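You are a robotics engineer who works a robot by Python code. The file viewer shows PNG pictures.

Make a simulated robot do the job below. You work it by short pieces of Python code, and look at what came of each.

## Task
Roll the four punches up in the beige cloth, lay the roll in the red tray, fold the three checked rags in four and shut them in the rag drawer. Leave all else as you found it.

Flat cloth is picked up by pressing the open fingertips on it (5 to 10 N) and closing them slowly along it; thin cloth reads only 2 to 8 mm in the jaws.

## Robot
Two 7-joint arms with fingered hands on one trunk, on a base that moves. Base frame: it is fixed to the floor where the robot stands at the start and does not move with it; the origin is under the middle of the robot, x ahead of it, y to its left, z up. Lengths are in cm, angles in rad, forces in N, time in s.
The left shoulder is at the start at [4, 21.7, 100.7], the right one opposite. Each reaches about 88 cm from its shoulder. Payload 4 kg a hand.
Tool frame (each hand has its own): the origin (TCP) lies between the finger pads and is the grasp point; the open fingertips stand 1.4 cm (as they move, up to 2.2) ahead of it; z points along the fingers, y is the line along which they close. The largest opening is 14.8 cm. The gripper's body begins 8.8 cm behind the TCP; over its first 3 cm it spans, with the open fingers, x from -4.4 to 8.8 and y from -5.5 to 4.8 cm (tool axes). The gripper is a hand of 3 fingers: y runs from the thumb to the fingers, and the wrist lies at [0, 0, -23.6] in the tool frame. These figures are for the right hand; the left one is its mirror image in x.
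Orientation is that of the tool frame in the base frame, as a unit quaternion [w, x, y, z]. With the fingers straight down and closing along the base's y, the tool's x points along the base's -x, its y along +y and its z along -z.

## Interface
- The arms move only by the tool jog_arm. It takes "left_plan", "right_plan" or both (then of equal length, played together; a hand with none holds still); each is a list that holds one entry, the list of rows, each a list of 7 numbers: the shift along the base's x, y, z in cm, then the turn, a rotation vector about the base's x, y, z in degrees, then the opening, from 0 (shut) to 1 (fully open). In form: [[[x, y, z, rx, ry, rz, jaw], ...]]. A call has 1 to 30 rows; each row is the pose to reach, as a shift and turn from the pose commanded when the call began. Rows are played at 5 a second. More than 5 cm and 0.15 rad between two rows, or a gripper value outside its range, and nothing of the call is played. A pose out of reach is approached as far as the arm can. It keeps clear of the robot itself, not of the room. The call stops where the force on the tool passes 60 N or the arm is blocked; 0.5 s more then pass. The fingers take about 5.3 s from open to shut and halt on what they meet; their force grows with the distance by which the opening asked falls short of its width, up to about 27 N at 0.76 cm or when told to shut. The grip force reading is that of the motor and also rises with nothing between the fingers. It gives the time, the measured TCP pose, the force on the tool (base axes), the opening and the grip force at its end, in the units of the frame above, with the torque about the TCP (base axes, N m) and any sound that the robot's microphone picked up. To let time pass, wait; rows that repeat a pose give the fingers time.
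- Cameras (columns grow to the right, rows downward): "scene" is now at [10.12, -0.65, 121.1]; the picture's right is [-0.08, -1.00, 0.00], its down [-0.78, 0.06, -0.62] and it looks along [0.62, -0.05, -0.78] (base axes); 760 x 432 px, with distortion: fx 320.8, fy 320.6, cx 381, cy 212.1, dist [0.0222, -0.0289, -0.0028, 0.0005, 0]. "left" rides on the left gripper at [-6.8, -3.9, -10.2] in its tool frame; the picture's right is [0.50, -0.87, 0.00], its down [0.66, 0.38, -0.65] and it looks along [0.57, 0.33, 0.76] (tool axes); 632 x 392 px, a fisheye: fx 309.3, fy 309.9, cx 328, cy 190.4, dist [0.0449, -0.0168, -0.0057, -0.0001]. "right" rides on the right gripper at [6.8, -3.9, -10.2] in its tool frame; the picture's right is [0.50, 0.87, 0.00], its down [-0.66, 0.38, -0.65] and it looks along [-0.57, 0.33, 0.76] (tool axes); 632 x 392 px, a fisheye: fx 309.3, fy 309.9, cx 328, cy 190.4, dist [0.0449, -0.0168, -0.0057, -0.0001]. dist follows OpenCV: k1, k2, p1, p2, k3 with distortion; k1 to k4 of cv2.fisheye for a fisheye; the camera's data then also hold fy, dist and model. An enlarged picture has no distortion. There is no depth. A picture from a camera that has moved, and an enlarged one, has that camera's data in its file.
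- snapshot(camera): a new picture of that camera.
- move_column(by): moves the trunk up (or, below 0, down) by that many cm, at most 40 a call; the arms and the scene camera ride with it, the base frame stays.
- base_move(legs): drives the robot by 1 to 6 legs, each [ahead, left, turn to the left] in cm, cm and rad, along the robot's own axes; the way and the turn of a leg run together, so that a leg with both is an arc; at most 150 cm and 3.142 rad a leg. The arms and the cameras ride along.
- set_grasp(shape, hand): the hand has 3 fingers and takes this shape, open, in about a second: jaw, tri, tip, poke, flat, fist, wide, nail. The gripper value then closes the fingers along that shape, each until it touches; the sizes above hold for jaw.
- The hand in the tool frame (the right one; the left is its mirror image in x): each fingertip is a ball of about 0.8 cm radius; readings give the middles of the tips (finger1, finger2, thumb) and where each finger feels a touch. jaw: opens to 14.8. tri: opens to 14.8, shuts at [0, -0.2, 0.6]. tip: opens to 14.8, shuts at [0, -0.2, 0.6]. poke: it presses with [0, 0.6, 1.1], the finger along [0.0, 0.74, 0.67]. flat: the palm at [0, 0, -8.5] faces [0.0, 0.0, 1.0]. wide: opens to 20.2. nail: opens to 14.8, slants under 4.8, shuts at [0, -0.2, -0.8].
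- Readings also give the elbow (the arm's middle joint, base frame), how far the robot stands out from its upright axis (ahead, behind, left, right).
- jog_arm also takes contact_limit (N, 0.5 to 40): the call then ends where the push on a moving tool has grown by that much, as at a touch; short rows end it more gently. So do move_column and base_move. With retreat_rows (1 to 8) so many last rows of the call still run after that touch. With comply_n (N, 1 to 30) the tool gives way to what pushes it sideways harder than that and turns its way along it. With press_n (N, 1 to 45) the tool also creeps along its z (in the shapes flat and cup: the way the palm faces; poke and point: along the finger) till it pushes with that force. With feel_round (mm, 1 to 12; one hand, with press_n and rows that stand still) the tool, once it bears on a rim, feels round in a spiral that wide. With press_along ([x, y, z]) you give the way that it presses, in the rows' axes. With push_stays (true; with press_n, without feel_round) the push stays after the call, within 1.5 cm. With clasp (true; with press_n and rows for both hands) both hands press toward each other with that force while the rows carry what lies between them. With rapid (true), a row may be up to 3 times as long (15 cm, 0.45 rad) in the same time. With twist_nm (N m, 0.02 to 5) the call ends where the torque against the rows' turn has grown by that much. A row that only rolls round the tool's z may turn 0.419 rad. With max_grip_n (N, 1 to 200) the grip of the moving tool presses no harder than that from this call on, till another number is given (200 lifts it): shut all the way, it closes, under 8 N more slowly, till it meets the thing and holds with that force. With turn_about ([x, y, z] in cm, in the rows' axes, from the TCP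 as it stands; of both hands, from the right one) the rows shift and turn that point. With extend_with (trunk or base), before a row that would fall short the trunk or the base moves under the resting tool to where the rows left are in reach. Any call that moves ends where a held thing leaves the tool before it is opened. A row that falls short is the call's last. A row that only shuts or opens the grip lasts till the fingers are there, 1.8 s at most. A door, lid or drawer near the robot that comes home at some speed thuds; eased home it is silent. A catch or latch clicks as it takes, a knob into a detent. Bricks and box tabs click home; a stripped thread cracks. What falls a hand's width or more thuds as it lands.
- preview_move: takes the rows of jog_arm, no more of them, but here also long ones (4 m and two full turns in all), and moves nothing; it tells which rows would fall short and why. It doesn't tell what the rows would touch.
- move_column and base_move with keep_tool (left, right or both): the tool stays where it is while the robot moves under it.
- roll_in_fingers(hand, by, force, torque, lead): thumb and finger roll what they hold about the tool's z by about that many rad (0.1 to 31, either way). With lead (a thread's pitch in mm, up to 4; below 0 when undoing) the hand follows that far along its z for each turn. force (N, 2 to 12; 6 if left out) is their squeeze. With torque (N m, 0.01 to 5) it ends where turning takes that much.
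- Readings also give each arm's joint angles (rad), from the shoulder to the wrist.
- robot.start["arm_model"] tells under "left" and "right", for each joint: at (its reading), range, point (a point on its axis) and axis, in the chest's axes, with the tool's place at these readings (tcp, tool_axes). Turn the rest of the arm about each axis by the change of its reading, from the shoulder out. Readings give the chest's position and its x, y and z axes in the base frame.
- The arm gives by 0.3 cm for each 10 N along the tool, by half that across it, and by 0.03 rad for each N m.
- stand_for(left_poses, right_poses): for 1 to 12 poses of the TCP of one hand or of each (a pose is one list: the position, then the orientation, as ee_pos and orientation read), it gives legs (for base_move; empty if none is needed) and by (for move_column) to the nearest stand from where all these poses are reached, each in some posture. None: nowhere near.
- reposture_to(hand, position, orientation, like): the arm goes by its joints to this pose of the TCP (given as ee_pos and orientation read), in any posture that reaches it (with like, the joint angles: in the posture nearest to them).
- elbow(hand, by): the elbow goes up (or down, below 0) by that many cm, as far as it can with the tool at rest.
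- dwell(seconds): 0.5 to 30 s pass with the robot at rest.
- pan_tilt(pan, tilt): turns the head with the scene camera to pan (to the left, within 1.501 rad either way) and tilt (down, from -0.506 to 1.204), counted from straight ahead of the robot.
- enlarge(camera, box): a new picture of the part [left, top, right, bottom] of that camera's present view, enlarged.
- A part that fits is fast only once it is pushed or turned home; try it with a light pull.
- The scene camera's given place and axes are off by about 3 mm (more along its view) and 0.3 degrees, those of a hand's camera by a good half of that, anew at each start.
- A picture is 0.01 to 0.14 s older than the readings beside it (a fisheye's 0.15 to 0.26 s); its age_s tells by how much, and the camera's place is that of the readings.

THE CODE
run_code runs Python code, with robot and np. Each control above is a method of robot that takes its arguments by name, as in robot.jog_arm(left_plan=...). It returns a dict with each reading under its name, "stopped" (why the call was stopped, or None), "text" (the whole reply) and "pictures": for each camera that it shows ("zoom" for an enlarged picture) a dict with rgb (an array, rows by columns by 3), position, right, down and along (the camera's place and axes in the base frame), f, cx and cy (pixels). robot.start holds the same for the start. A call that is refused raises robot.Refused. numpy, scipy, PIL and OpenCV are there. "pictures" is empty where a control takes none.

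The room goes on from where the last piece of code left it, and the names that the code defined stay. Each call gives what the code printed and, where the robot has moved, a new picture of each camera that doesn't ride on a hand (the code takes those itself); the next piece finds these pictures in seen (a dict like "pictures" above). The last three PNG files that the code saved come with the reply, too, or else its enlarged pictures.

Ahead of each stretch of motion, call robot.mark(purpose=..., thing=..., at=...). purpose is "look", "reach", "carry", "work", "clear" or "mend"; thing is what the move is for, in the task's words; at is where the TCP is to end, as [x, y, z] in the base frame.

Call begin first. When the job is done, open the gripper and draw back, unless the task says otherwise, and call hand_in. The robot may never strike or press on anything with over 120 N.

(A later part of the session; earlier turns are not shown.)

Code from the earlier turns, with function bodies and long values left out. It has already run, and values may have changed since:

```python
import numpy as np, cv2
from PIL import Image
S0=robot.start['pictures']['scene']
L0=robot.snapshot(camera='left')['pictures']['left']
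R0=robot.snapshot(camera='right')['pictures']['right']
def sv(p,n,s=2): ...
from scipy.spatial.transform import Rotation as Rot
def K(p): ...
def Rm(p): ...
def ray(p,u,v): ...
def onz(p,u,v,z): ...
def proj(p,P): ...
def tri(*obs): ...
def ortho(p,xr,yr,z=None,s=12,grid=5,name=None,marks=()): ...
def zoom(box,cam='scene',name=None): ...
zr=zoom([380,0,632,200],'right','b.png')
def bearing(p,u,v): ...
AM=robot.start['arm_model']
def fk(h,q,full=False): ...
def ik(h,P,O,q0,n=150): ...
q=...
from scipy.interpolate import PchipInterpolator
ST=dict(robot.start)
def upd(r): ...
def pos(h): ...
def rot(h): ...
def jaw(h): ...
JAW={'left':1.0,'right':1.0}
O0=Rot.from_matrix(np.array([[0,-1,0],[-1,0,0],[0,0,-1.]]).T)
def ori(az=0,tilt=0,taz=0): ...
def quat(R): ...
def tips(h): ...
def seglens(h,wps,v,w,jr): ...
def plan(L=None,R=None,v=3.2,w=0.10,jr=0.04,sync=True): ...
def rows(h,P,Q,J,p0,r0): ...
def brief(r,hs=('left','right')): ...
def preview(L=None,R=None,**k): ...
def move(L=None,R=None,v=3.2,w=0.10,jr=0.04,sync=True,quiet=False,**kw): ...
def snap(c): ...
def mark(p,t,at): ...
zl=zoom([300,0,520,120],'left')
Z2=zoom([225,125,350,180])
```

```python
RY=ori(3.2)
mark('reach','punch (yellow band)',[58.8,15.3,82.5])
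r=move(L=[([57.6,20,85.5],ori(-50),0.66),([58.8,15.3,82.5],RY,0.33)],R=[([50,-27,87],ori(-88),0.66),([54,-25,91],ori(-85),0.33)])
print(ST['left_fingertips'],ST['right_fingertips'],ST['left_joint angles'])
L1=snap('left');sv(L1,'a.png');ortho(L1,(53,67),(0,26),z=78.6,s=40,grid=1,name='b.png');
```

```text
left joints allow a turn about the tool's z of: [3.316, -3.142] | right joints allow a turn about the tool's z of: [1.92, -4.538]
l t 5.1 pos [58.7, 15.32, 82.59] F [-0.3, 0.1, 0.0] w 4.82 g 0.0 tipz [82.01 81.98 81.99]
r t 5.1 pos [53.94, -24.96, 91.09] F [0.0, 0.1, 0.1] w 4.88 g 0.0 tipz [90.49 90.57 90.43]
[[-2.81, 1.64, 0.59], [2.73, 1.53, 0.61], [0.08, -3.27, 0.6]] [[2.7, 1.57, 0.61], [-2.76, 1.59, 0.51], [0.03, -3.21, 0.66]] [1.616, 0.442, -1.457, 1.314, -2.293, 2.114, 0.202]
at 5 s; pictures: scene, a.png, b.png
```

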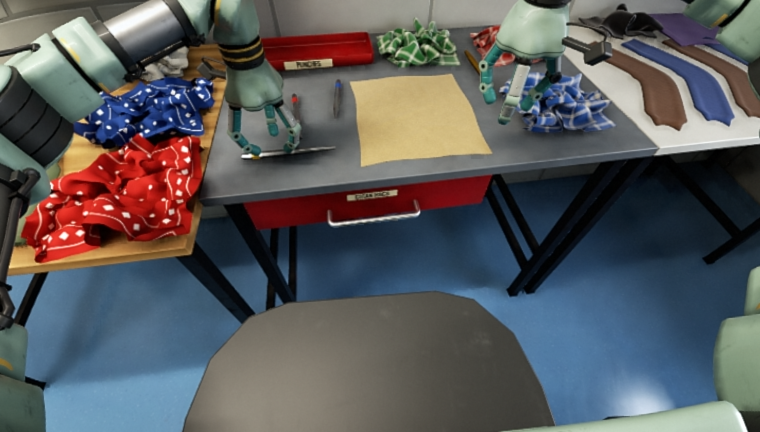

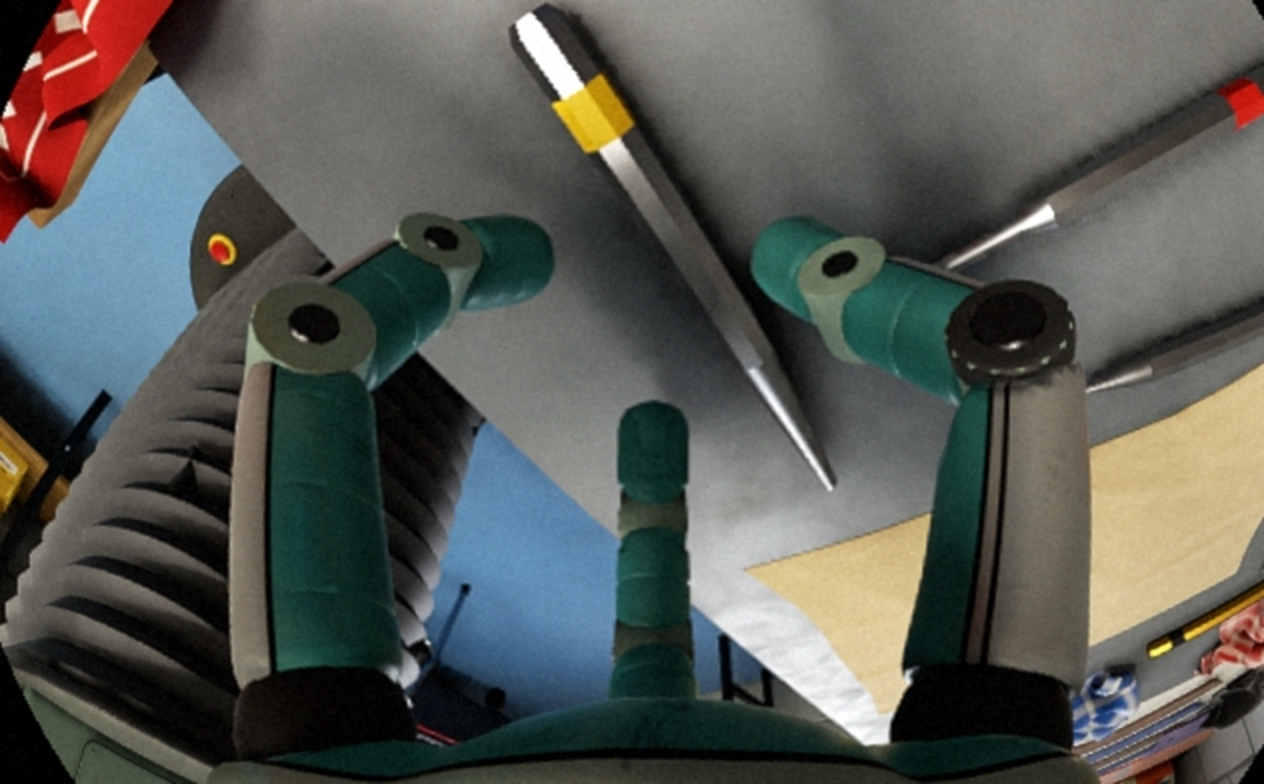

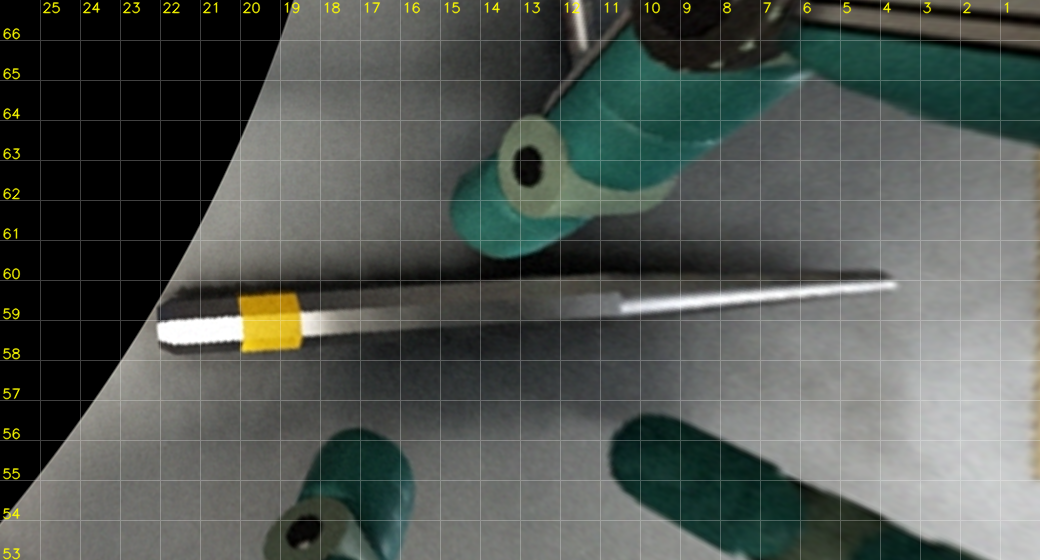

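```python
mark('reach','punch (yellow band)',[58.7,15.2,79.3])
r=move(L=[([58.7,15.2,80.4],RY,0.33,4),([58.7,15.2,78.7],RY,0.33,8)],contact_limit=3)
print(r['text'])
```

```text
STOPPED: stopped in row 9 (left hand): the force on the tool changed by as much as was asked; the commanded pose now lies on the row's line, as far along as the tool got
left_touch: [[-2.94, 1.46, 1.52], -, -] | left joints allow a turn about the tool's z of: [3.316, -2.967] | stopped in row 9 (left hand): the force on the tool changed by as much as was asked; the commanded pose now lies on the row's line, as far along as the tool got
l t 7.5 pos [58.71, 15.22, 79.59] F [-0.4, 0.8, 2.0] w 4.86 g 0.0 tipz [79.01 78.98 78.98]
clock: 7.5
left_ee_pos: [58.71, 15.22, 79.59]
left_orientation: [0.0, 0.728, -0.685, -0.002]
left_force: [-0.4, 0.8, 2.0]
left_torque: [-0.02, -0.05, 0.02]
left_gripper_width: 4.86
left_grasp_force: 0.0
left_shape: jaw
left_fingertips: [[-2.81, 1.64, 0.59], [2.73, 1.53, 0.61], [0.08, -3.27, 0.6]]
left_touch: [[-2.94, 1.46, 1.52], -, -]
left_joint angles: [1.56, 0.44, -1.456, 1.321, -2.307, 2.065, 0.241]
left_elbow: [38.31, 34.5, 100.7]
right_ee_pos: [53.97, -24.96, 91.07]
right_orientation: [-0.002, -0.041, 0.999, 0.0]
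right_force: [0.2, -0.1, -0.2]
right_torque: [0.02, 0.03, 0.0]
right_gripper_width: 4.88
right_grasp_force: 0.1
right_shape: jaw
right_fingertips: [[2.7, 1.57, 0.61], [-2.76, 1.59, 0.51], [0.03, -3.21, 0.66]]
right_joint angles: [1.852, 0.696, -1.573, 1.496, -2.143, 2.197, 1.532]
right_elbow: [32.8, -42.8, 109.1]
left joints allow a turn about the tool's z of: [3.316, -2.967]
trunk travel left (down, up): [-17.7, 32.9]
robot x, y, heading: [-0.32, 0.36, -0.001]
stands out: [66.0, 28.0, 42.0, 50.0]
chest position: [0.51, -0.05, 100.68]
chest axes: [[1.0, 0.0, -0.0051], [0.0, 1.0, 0.0005], [0.0051, -0.0005, 1.0]]
head pan, tilt: [-0.082, 0.897]
stopped in row 9 (left hand): the force on the tool changed by as much as was asked; the commanded pose now lies on the row's line, as far along as the tool got
at 8 s; pictures: scene
```

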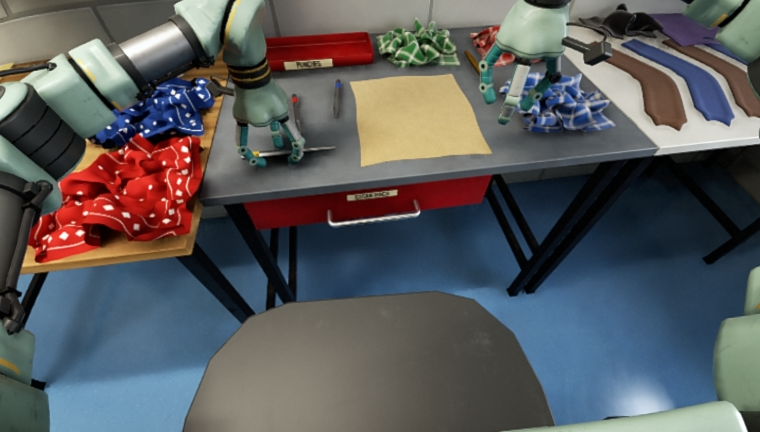

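```python
ZT=78.07
mark('reach','punch (yellow band)',[58.7,15.2,79.62])
r=move(L=[([58.71,15.22,79.63],RY,0.0,5)],max_grip_n=15)
print(ST['left_fingertips'])
```

```text
left_touch: [[-0.24, 0.36, 0.72], [0.38, 0.4, 0.59], [0.09, -1.11, 0.59]] | left joints allow a turn about the tool's z of: [3.316, -2.967]
l t 9.2 pos [58.74, 15.19, 79.65] F [-0.1, 0.3, -0.3] w 2.16 g 15.2 tipz [79.56 79.52 79.15]
[[-0.6, 0.65, 0.09], [0.59, 0.72, 0.12], [0.02, -1.51, 0.51]]
at 9 s; pictures: scene
```

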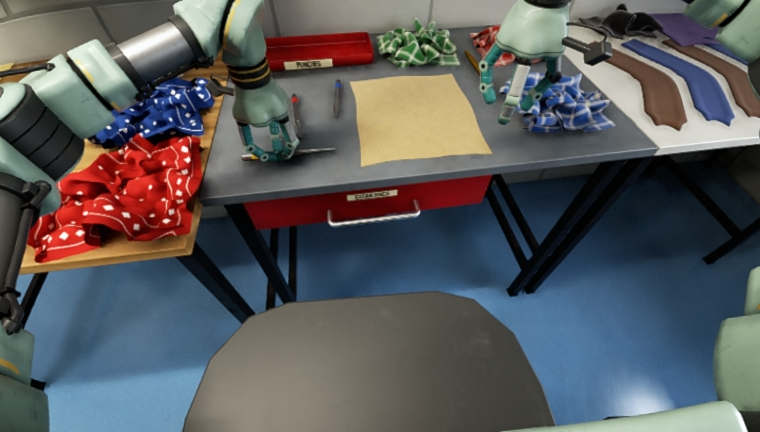

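```python
L1=snap('left');sv(L1,'a.png');zoom([220,90,420,260],'left','b.png');zoom([225,115,325,175],'scene','c.png');
```

```text
at 9 s; pictures: a.png, b.png, c.png
```

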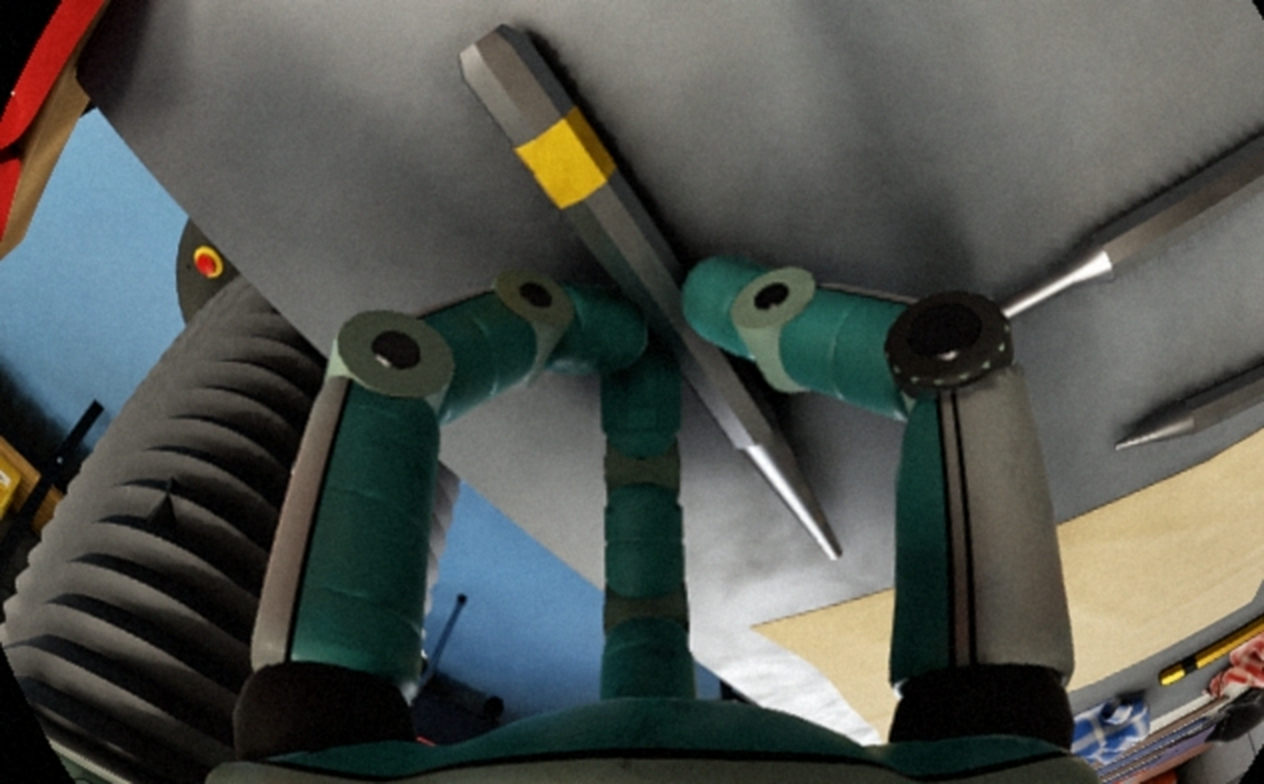

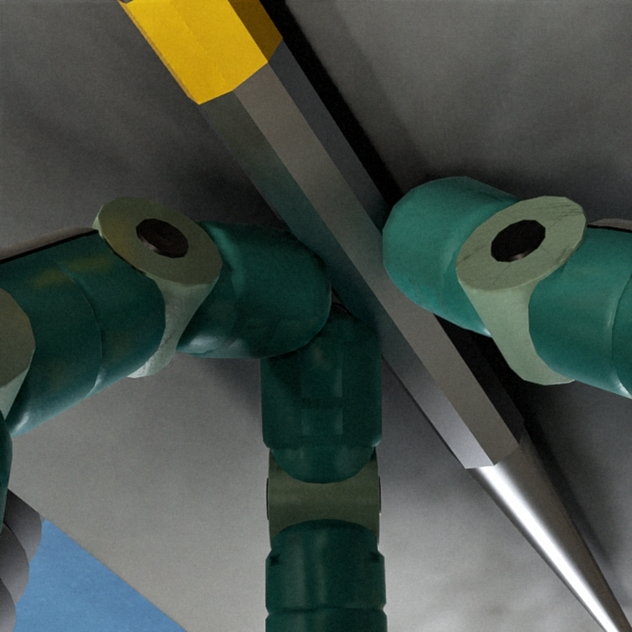

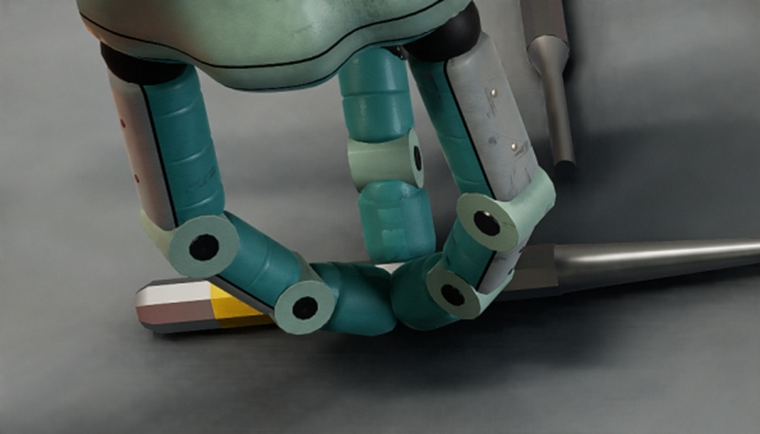

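```python
mark('carry','punch (yellow band)',[58.7,13,84])
r=move(L=[([58.7,15.2,81],RY,0,3),([58.7,14,84],RY,0,3)])
print(ST['left_fingertips'],ST['left_torque'])
L1=snap('left');sv(L1,'a.png');zoom([215,95,345,175],'scene','c.png');
```

```text
left_touch: [[-0.28, 0.47, 0.6], [0.43, 0.43, 0.78], [0.03, -1.03, 0.6]] | left joints allow a turn about the tool's z of: [3.316, -3.142]
l t 10.9 pos [58.67, 14.05, 83.97] F [0.1, 0.3, -2.1] w 2.09 g 14.4 tipz [83.8  83.8  83.45]
[[-0.58, 0.84, 0.17], [0.61, 0.78, 0.17], [0.02, -1.51, 0.51]] [-0.06, 0.03, -0.01]
at 11 s; pictures: scene, a.png, c.png
```

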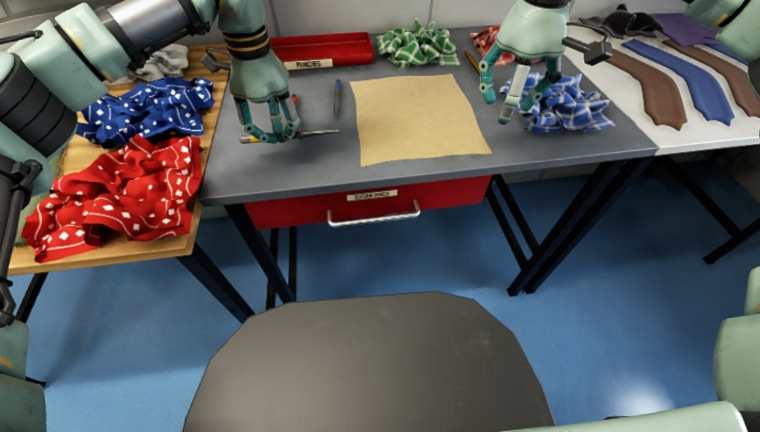

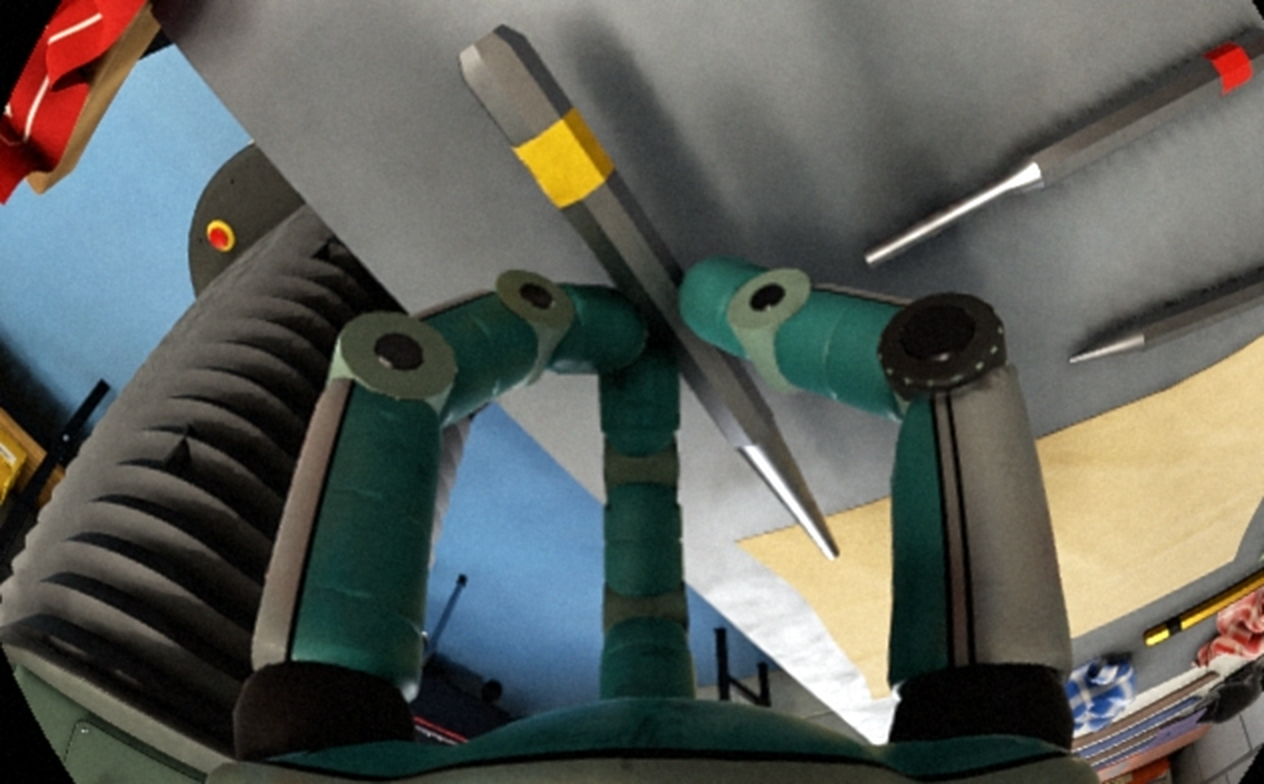

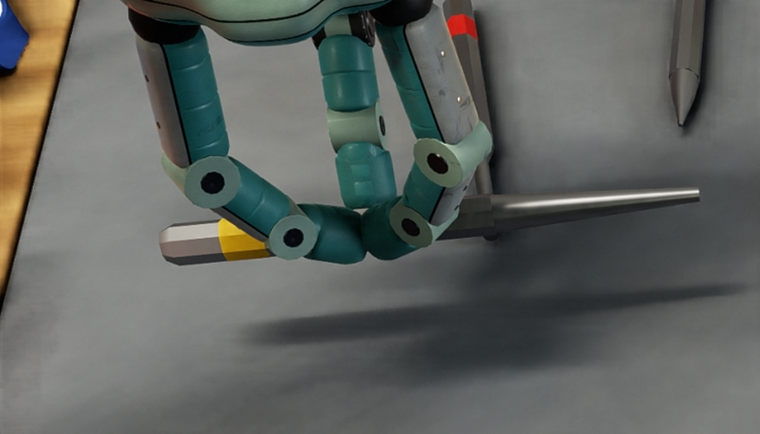

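```python
mark('carry','punch (yellow band)',[78,6.5,84])
r=upd(robot.base_move(legs=[[19.5,-11.5,0.06]]));brief(r);print(ST['robot x, y, heading'],ST['chest position'])
S1=snap('scene');sv(S1,'a.png')
L1=snap('left');R1=snap('right');sv(L1,'b.png',1.5);sv(R1,'c.png',1.5)
```

```text
left_touch: [[-0.3, 0.47, 0.72], [0.34, 0.42, 0.76], [0.03, -1.02, 0.52]]
l t 13.1 pos [77.73, 6.76, 83.92] F [-0.7, 0.2, -1.4] w 2.09 g 14.9 tipz [83.75 83.76 83.41]
r t 13.1 pos [75.52, -32.49, 91.01] F [0.2, 0.7, 0.3] w 4.88 g 0.0 tipz [90.41 90.49 90.34]
[19.9, -11.19, 0.064] [20.62, -11.02, 100.68]
at 13 s; pictures: scene, a.png, b.png, c.png
```

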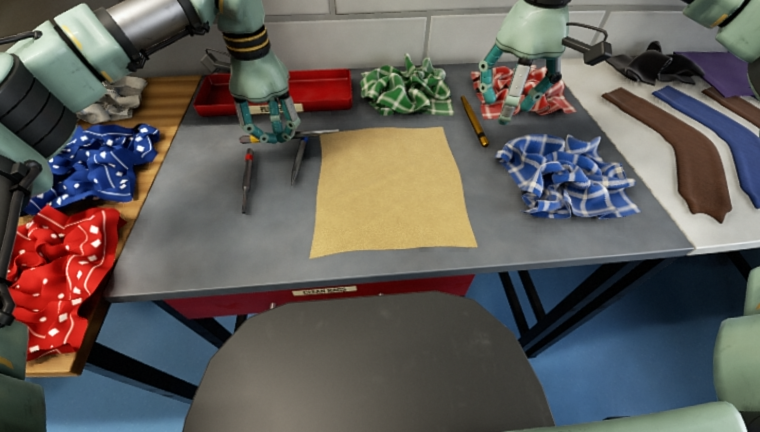

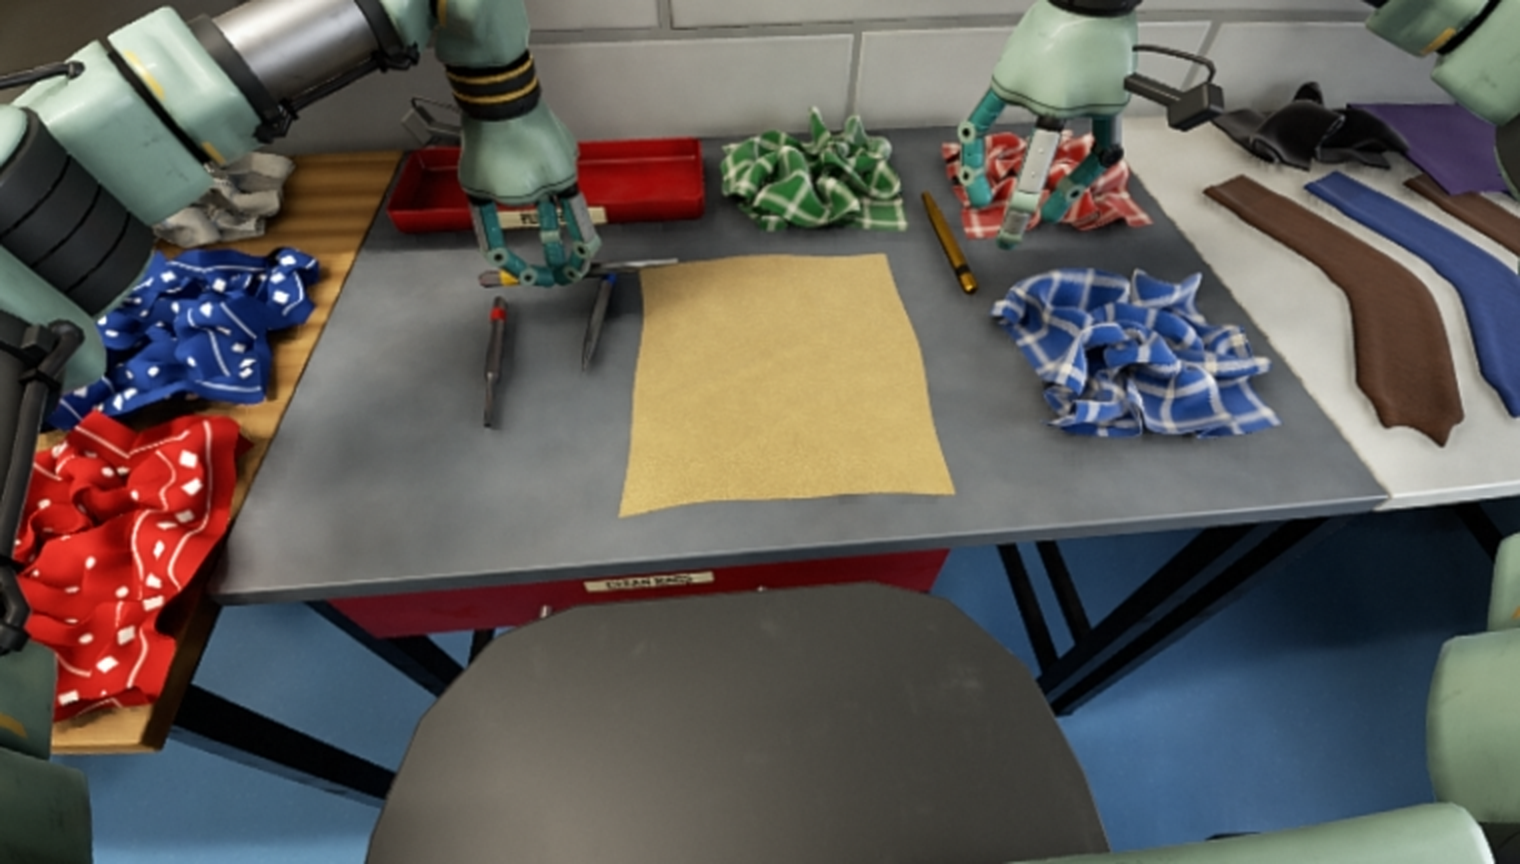

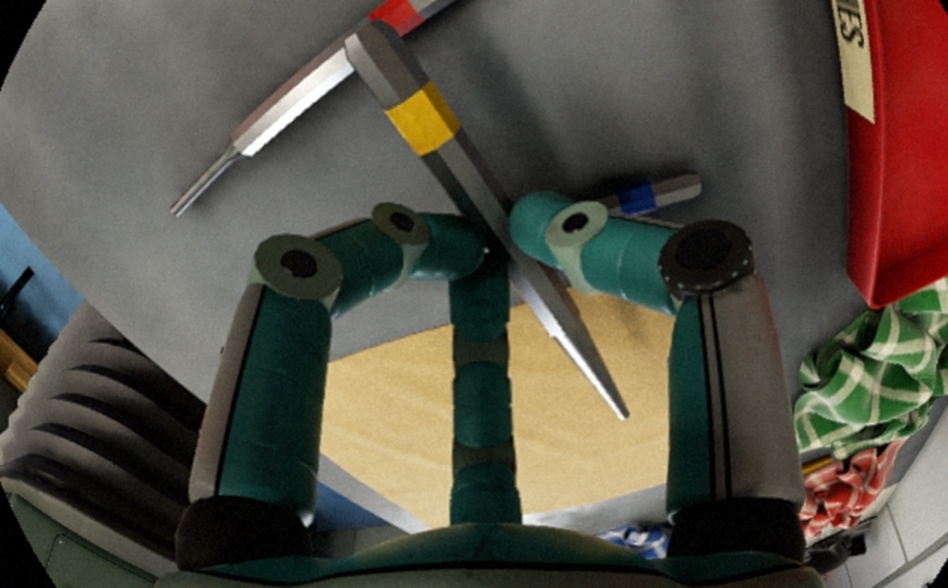

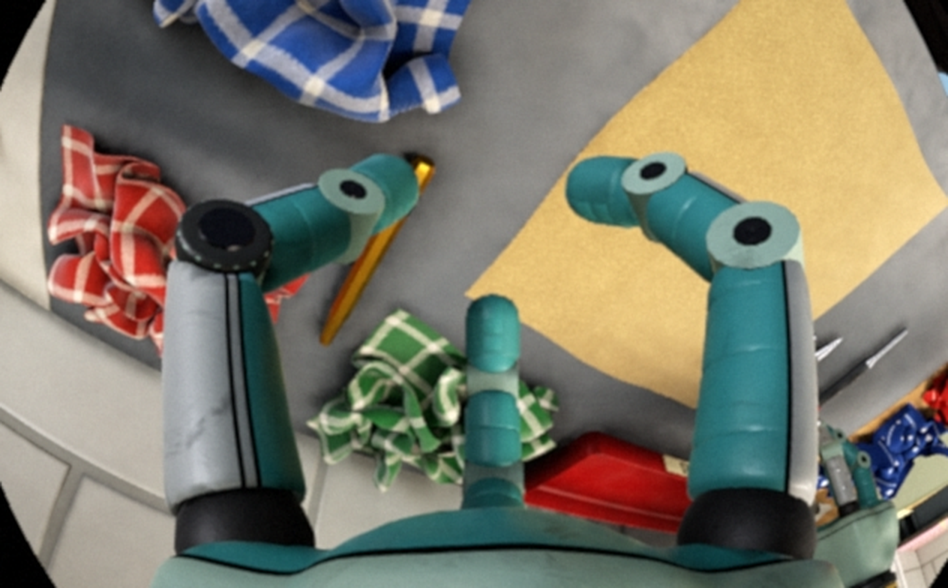

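```python
def topview(xr,yr,z=None,s=20,grid=5,name='a.png',marks=(),cam='scene',base=None):
    z=ZT if z is None else z
    p=base or snap(cam);uv=proj(p,[[x,y,z] for x in np.linspace(*xr,5) for y in np.linspace(*yr,5)])
    H,W=p['rgb'].shape[:2]
    b=[max(0,uv[:,0].min()-3),max(0,uv[:,1].min()-3),min(W,uv[:,0].max()+3),min(H,uv[:,1].max()+3)]
    zz=zoom(b,cam);raw=ortho(zz,xr,yr,z,s,grid,name,marks);return zz,raw
topview((50,112),(-64,32),s=14,name='a.png')
topview((76,102),(-42,-24),z=ZT+.7,s=36,grid=2,name='b.png')
ortho(R1,(76,102),(-42,-24),z=ZT+.7,s=36,grid=2,name='c.png');
```

```text
at 13 s; pictures: a.png, b.png, c.png
```

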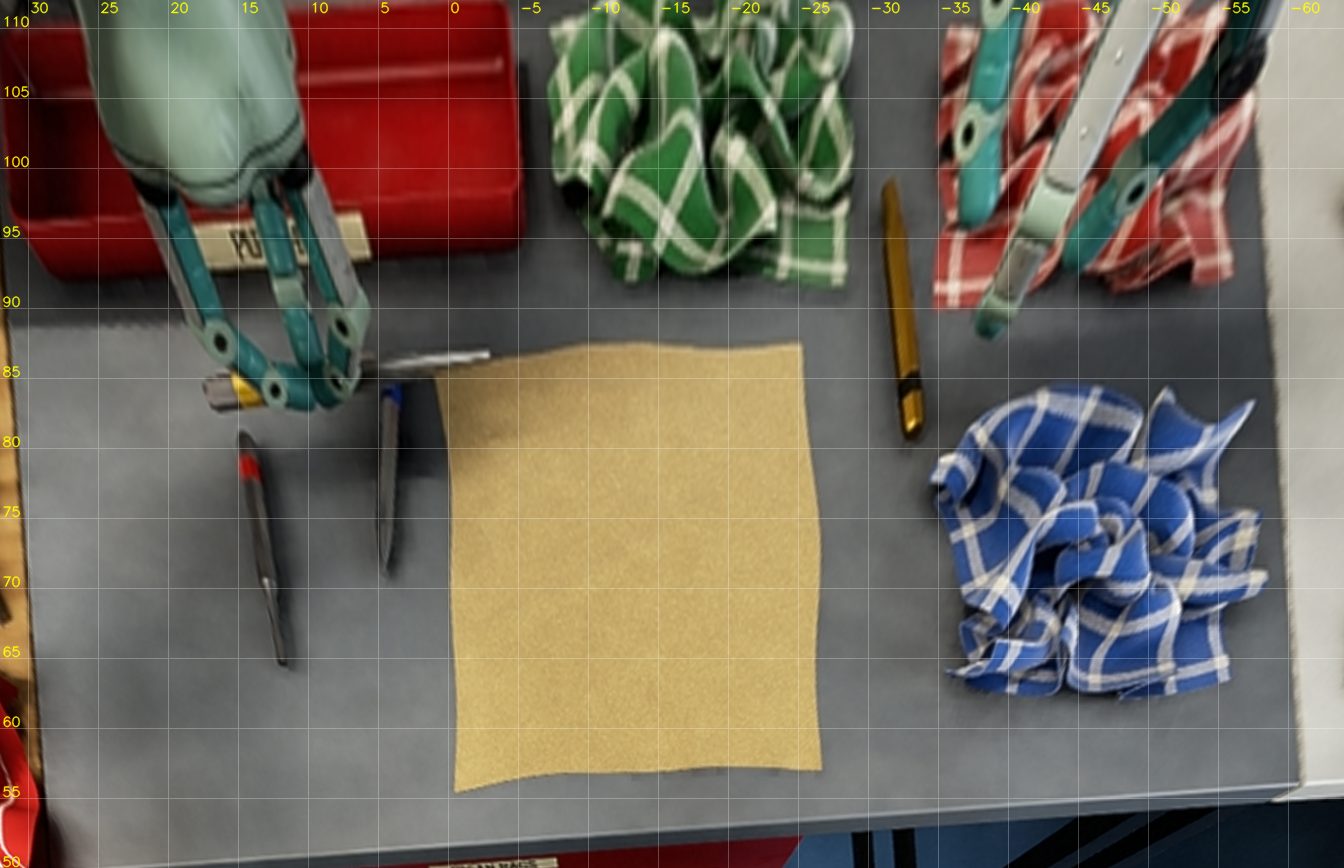

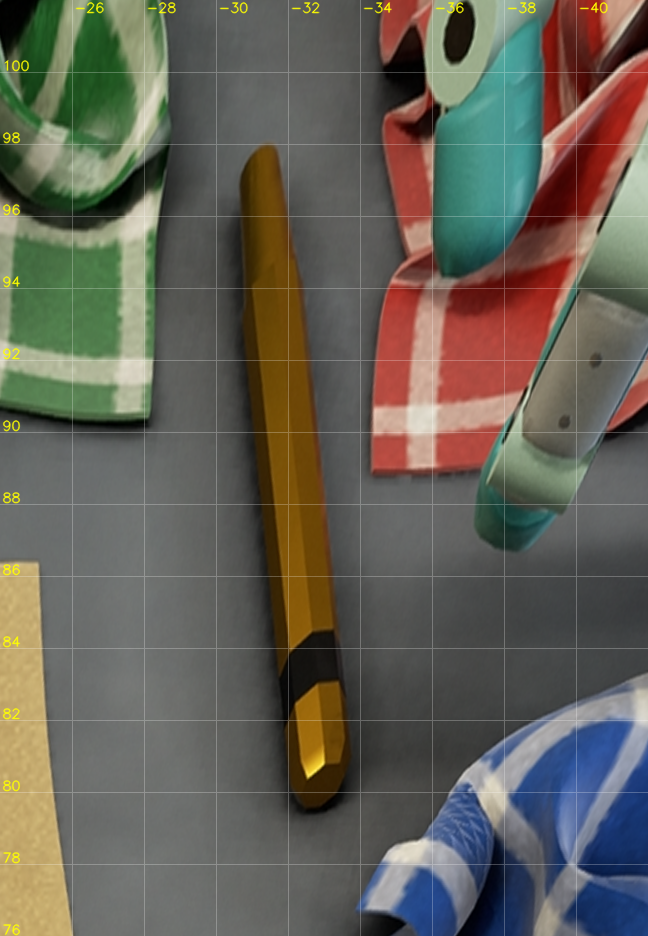

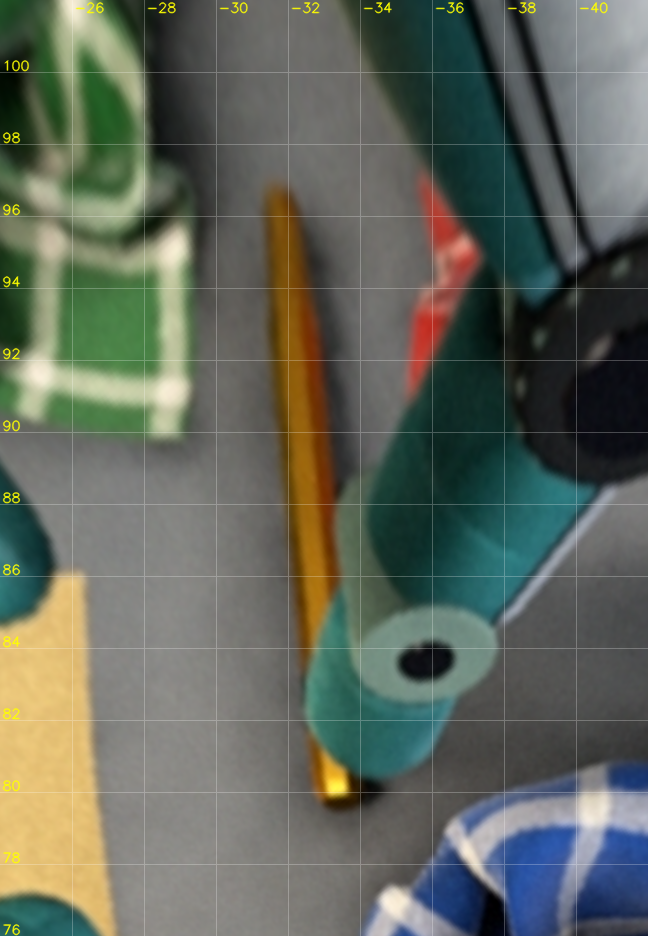

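```python
zc=pos('left')[2]-0.85
hd=onz(L1,368/1.5,30/1.5,zc);tp=onz(L1,626/1.5,415/1.5,zc)
print(rot('left').inv().apply([hd-pos('left'),tp-pos('left')]).round(2))
# scene-camera check against hand cameras
for nm,p,uv in (('cloth far right',R1,(468/1.5,295/1.5)),('green corner',R1,(403/1.5,309/1.5))): print(nm,onz(p,*uv,ZT+.15).round(2))
print('near right',onz(R0,529/2,466/2,ZT+.15).round(2))
print('scene',onz(S1,886/2,255/2,ZT+.15).round(2),onz(S1,906/2,230/2,ZT+.15).round(2),onz(S1,955/2,494/2,ZT+.15).round(2))
RB=ori(-85)
preview(L=[([70,-4,84.5],ori(4),0),([64.6,-11.7,81.5],ori(3.2),0)],R=[([84,-32.2,87],RB,.3),([88,-32.0,82.5],RB,.28)]);
```

```text
[[-6.7  -0.45  0.81]
 [11.23 -0.34  0.91]]
cloth far right [ 86.4  -25.76  78.22]
green corner [ 90.23 -28.53  78.22]
near right [ 56.1  -27.01  78.22]
scene [ 86.92 -25.3   78.22] [ 91.3  -28.12  78.22] [ 56.87 -26.6   78.22]
8 rows: every row is in reach
left fingertips at the last pose, as now bent (base frame): [[63.7, -11.1, 81.3], [63.7, -12.3, 81.3], [66.0, -11.6, 81.1]]
right fingertips at the last pose, as now bent (base frame): [[85.1, -30.6, 82.0], [90.6, -30.1, 82.1], [88.2, -35.2, 82.0]]
at 13 s; pictures: scene
```

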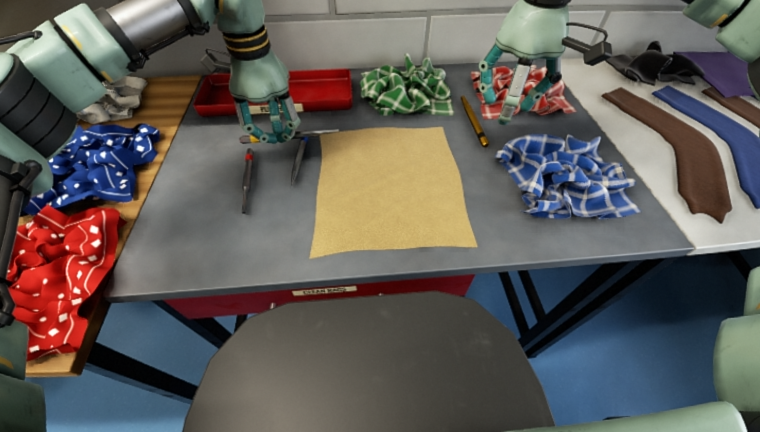

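```python
SC=np.array([-0.65,-0.43,0])
def fixc(p,cam):
    if cam=='scene': p=dict(p);p['position']=np.array(p['position'])+SC
    return p
def snap(c): return fixc(robot.snapshot(camera=c)['pictures'][c],c)
def zoom(box,cam='scene',name=None):
    z=fixc(robot.enlarge(camera=cam,box=[int(b) for b in box])['pictures']['zoom'],cam)
    if name: Image.fromarray(z['rgb']).save(name)
    return z
mark('carry','punch (yellow band)',[64.6,-11.7,79.9])
r=move(L=[([70,-4,84],ori(4),0),([64.6,-11.7,80.8],ori(3.2),0)],R=[([84,-32.2,87],RB,.3),([88,-32.0,82.5],RB,.28)],v=2.6)
r=move(L=[([64.6,-11.7,79.5],ori(3.2),0,6)],contact_limit=3)
R1=snap('right');ortho(R1,(76,102),(-42,-24),z=ZT+.7,s=36,grid=1,name='b.png');sv(snap('left'),'a.png');
```

```text
left_touch: [[-0.3, 0.38, 0.71], [0.33, 0.41, 0.75], [-0.03, -0.99, 0.6]] | left joints allow a turn about the tool's z of: [4.014, -2.443] | right joints allow a turn about the tool's z of: [1.92, -4.189]
l t 15.7 pos [64.5, -11.71, 80.84] F [0.4, 0.4, -1.8] w 2.09 g 15.3 tipz [80.67 80.67 80.33]
r t 15.7 pos [88.04, -32.04, 82.53] F [-0.1, 0.6, 0.4] w 4.14 g 0.1 tipz [81.9  81.92 81.93]
STOPPED: stopped in row 6 (left hand): the force on the tool changed by as much as was asked; the commanded pose now lies on the row's line, as far along as the tool got
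left_touch: [[-0.27, 0.39, 0.69], [0.45, 0.4, 0.64], [0.01, -0.98, 0.54]] | left joints allow a turn about the tool's z of: [4.014, -2.443] | stopped in row 6 (left hand): the force on the tool changed by as much as was asked; the commanded pose now lies on the row's line, as far along as the tool got
l t 17.8 pos [64.62, -11.71, 79.72] F [-0.5, 0.0, -0.7] w 2.09 g 15.4 tipz [79.55 79.55 79.21]
at 18 s; pictures: scene, b.png, a.png
```

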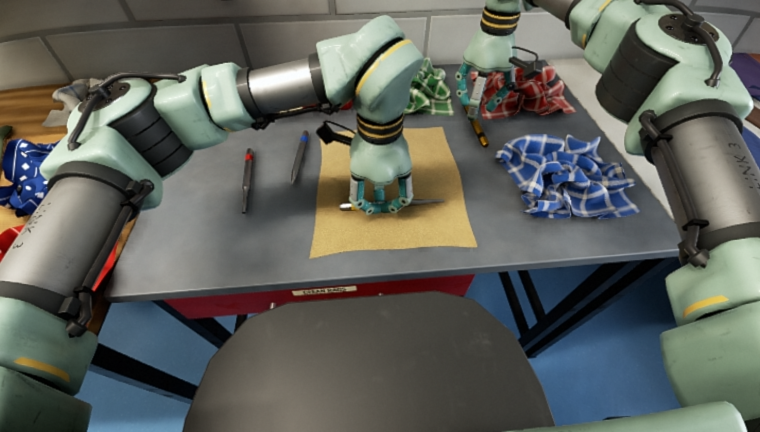

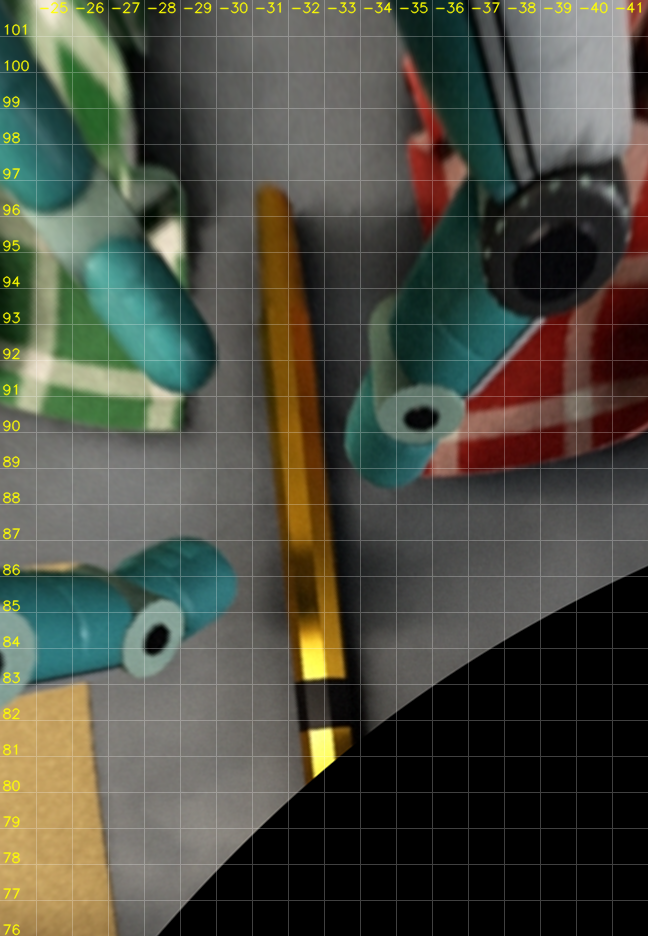

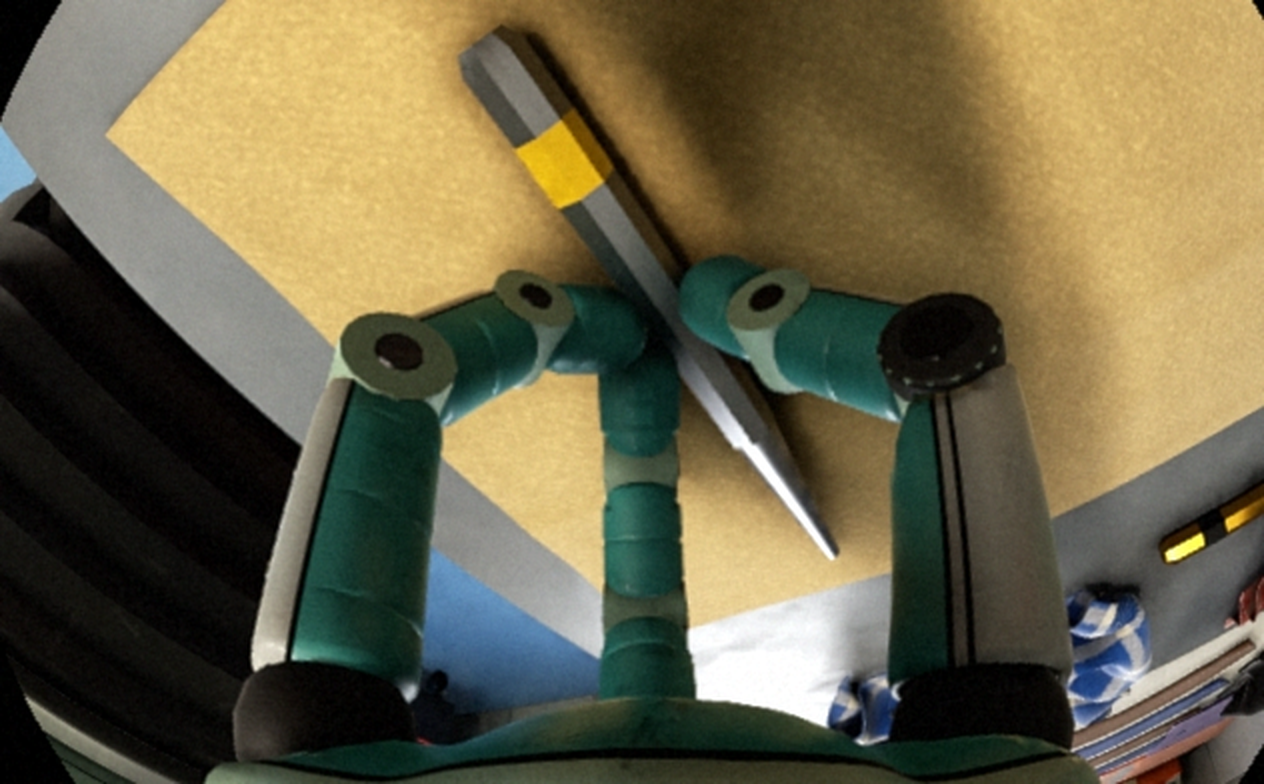

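```python
JAW['left']=0.13
mark('clear','punch (yellow band)',[64.6,-11.7,83])
r=move(L=[([64.62,-11.71,79.9],None,0.24,3)])
RB=ori(-84.3);RL=ori(-92.2)
mark('reach','punches (brass, blue band)',[87.8,-31.97,79.62])
r=move(L=[([65,-11.5,83.5],ori(0),.25),([72,-3,85],ori(-45),.26),([79,4.05,82.5],RL,.27)],R=[([87.8,-31.97,81.2],RB,.28),([87.8,-31.97,80.2],RB,.28),([87.8,-31.97,79.95],RB,.28)])
r=move(R=[([87.8,-31.97,79.3],RB,.28,4)],contact_limit=3)
L1=snap('left');ortho(L1,(66,90),(-4,18),z=ZT+.6,s=36,grid=1,name='b.png');sv(snap('right'),'a.png',1.5);
```

```text
left joints allow a turn about the tool's z of: [4.014, -2.443]
l t 19.1 pos [64.65, -11.72, 79.83] F [-0.5, 0.0, -0.5] w 3.41 g 0.0 tipz [79.16 79.16 79.22]
left joints allow a turn about the tool's z of: [1.571, -4.712] | right joints allow a turn about the tool's z of: [1.92, -4.189]
l t 24.1 pos [79.0, 4.09, 82.51] F [-0.1, -0.2, -0.1] w 3.76 g 0.0 tipz [81.92 81.96 81.89]
r t 24.1 pos [87.69, -31.94, 79.96] F [1.2, 0.7, -0.3] w 4.14 g 0.1 tipz [79.34 79.35 79.36]
right_touch: [[2.4, 1.45, 1.47], [-2.35, 1.52, 1.46], -] | right joints allow a turn about the tool's z of: [1.92, -4.363]
r t 25.1 pos [87.79, -31.99, 79.54] F [0.7, 0.5, 2.6] w 4.14 g 0.0 tipz [78.98 78.94 78.94]
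at 25 s; pictures: scene, b.png, a.png
```

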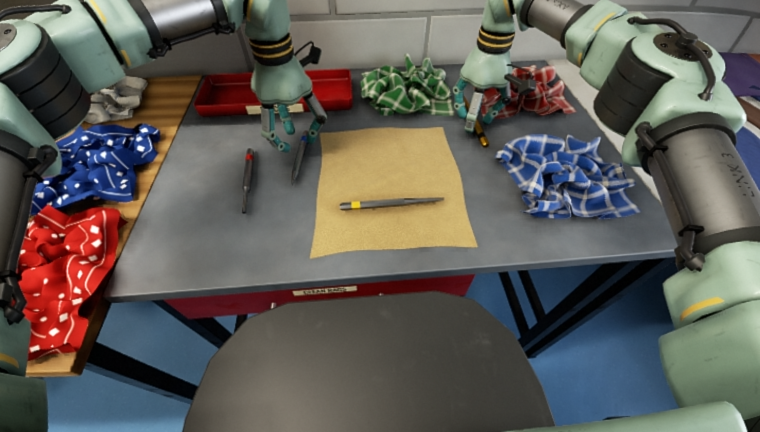

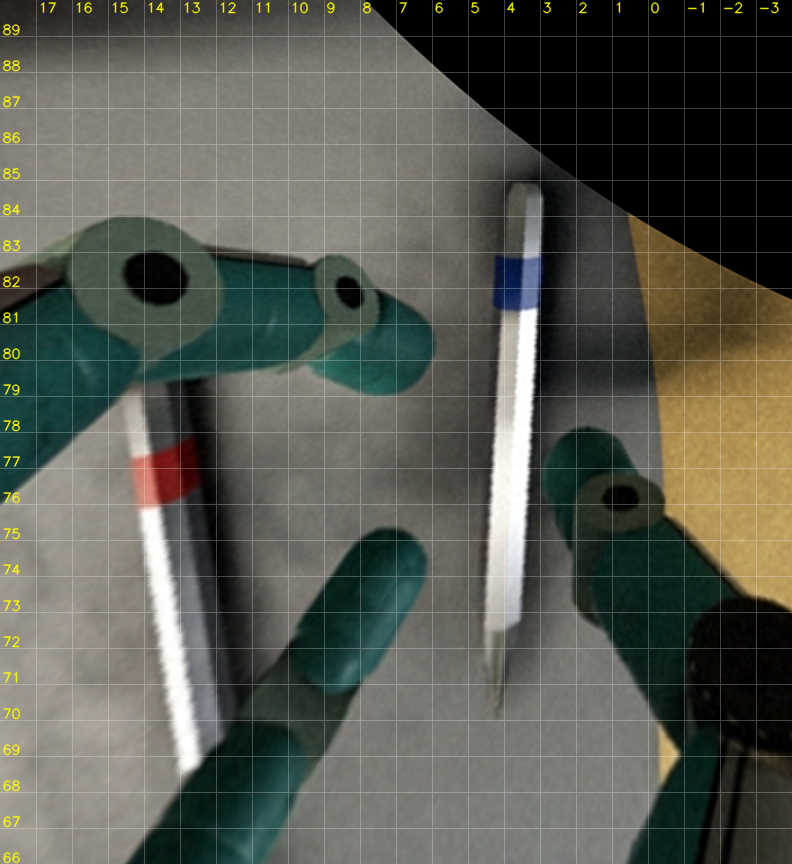

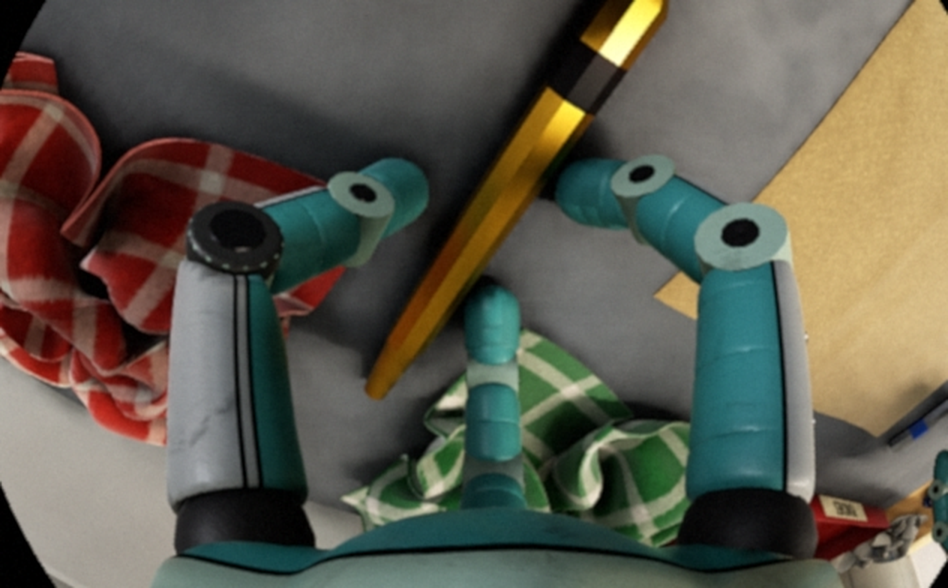

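```python
RL=ori(-92.9)
mark('reach','punches (brass, blue band)',[78.3,4.15,79.6])
r=move(L=[([78.3,4.15,81],RL,.26,3),([78.3,4.15,79.85],RL,.26,3)],R=[([87.79,-31.99,79.55],RB,.12,3),([87.79,-31.99,79.55],RB,0,3)],max_grip_n=15)
print(ST['right_fingertips'])
r=move(L=[([78.3,4.15,79.55],RL,.26,2)])
r=move(L=[(None,RL,0,7)],press_n=3,max_grip_n=12)
print(ST['left_fingertips'])
zoom([220,90,420,260],'left','a.png');zoom([220,90,420,260],'right','b.png');
```

```text
right_touch: [[0.43, 0.31, 0.35], [-0.45, 0.28, 0.42], [-0.04, -1.27, 0.55]] | left joints allow a turn about the tool's z of: [1.571, -4.712] | right joints allow a turn about the tool's z of: [1.92, -4.363]
l t 26.8 pos [78.22, 4.14, 79.9] F [0.1, -0.1, 0.5] w 3.76 g 0.0 tipz [79.3  79.34 79.31]
r t 26.8 pos [87.81, -32.04, 79.46] F [0.4, -0.3, 3.0] w 2.31 g 14.8 tipz [79.4  79.34 78.96]
[[0.48, 0.66, 0.06], [-0.62, 0.69, 0.13], [-0.06, -1.82, 0.49]]
left_touch: [[-2.36, 1.47, 1.49], [2.25, 1.32, 1.5], -] | right_touch: [[0.39, 0.29, 0.36], [-0.4, 0.3, 0.41], [-0.01, -1.26, 0.61]] | left joints allow a turn about the tool's z of: [1.571, -4.712]
l t 27.8 pos [78.37, 4.22, 79.6] F [-0.9, 0.1, 2.3] w 3.78 g 0.1 tipz [79.   79.04 79.01]
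STOPPED: stopped in row 2 (left hand): the held thing left the tool; the commanded pose is now the measured one
left_touch: [[-1.75, 0.8, 1.54], [1.53, 1.22, 1.5], [-0.34, -2.27, 1.51]] | right_touch: [[0.43, 0.31, 0.43], [-0.41, 0.34, 0.41], [0.02, -1.25, 0.59]] | left joints allow a turn about the tool's z of: [1.571, -4.712] | stopped in row 2 (left hand): the held thing left the tool; the commanded pose is now the measured one
l t 29.2 pos [78.39, 4.14, 79.53] F [-1.1, 0.1, 2.7] w 2.73 g 0.1 tipz [78.99 78.83 78.9 ]
[[-1.8, 0.99, 0.52], [1.76, 0.89, 0.71], [-0.05, -2.09, 0.63]]
at 29 s; pictures: scene, a.png, b.png
```

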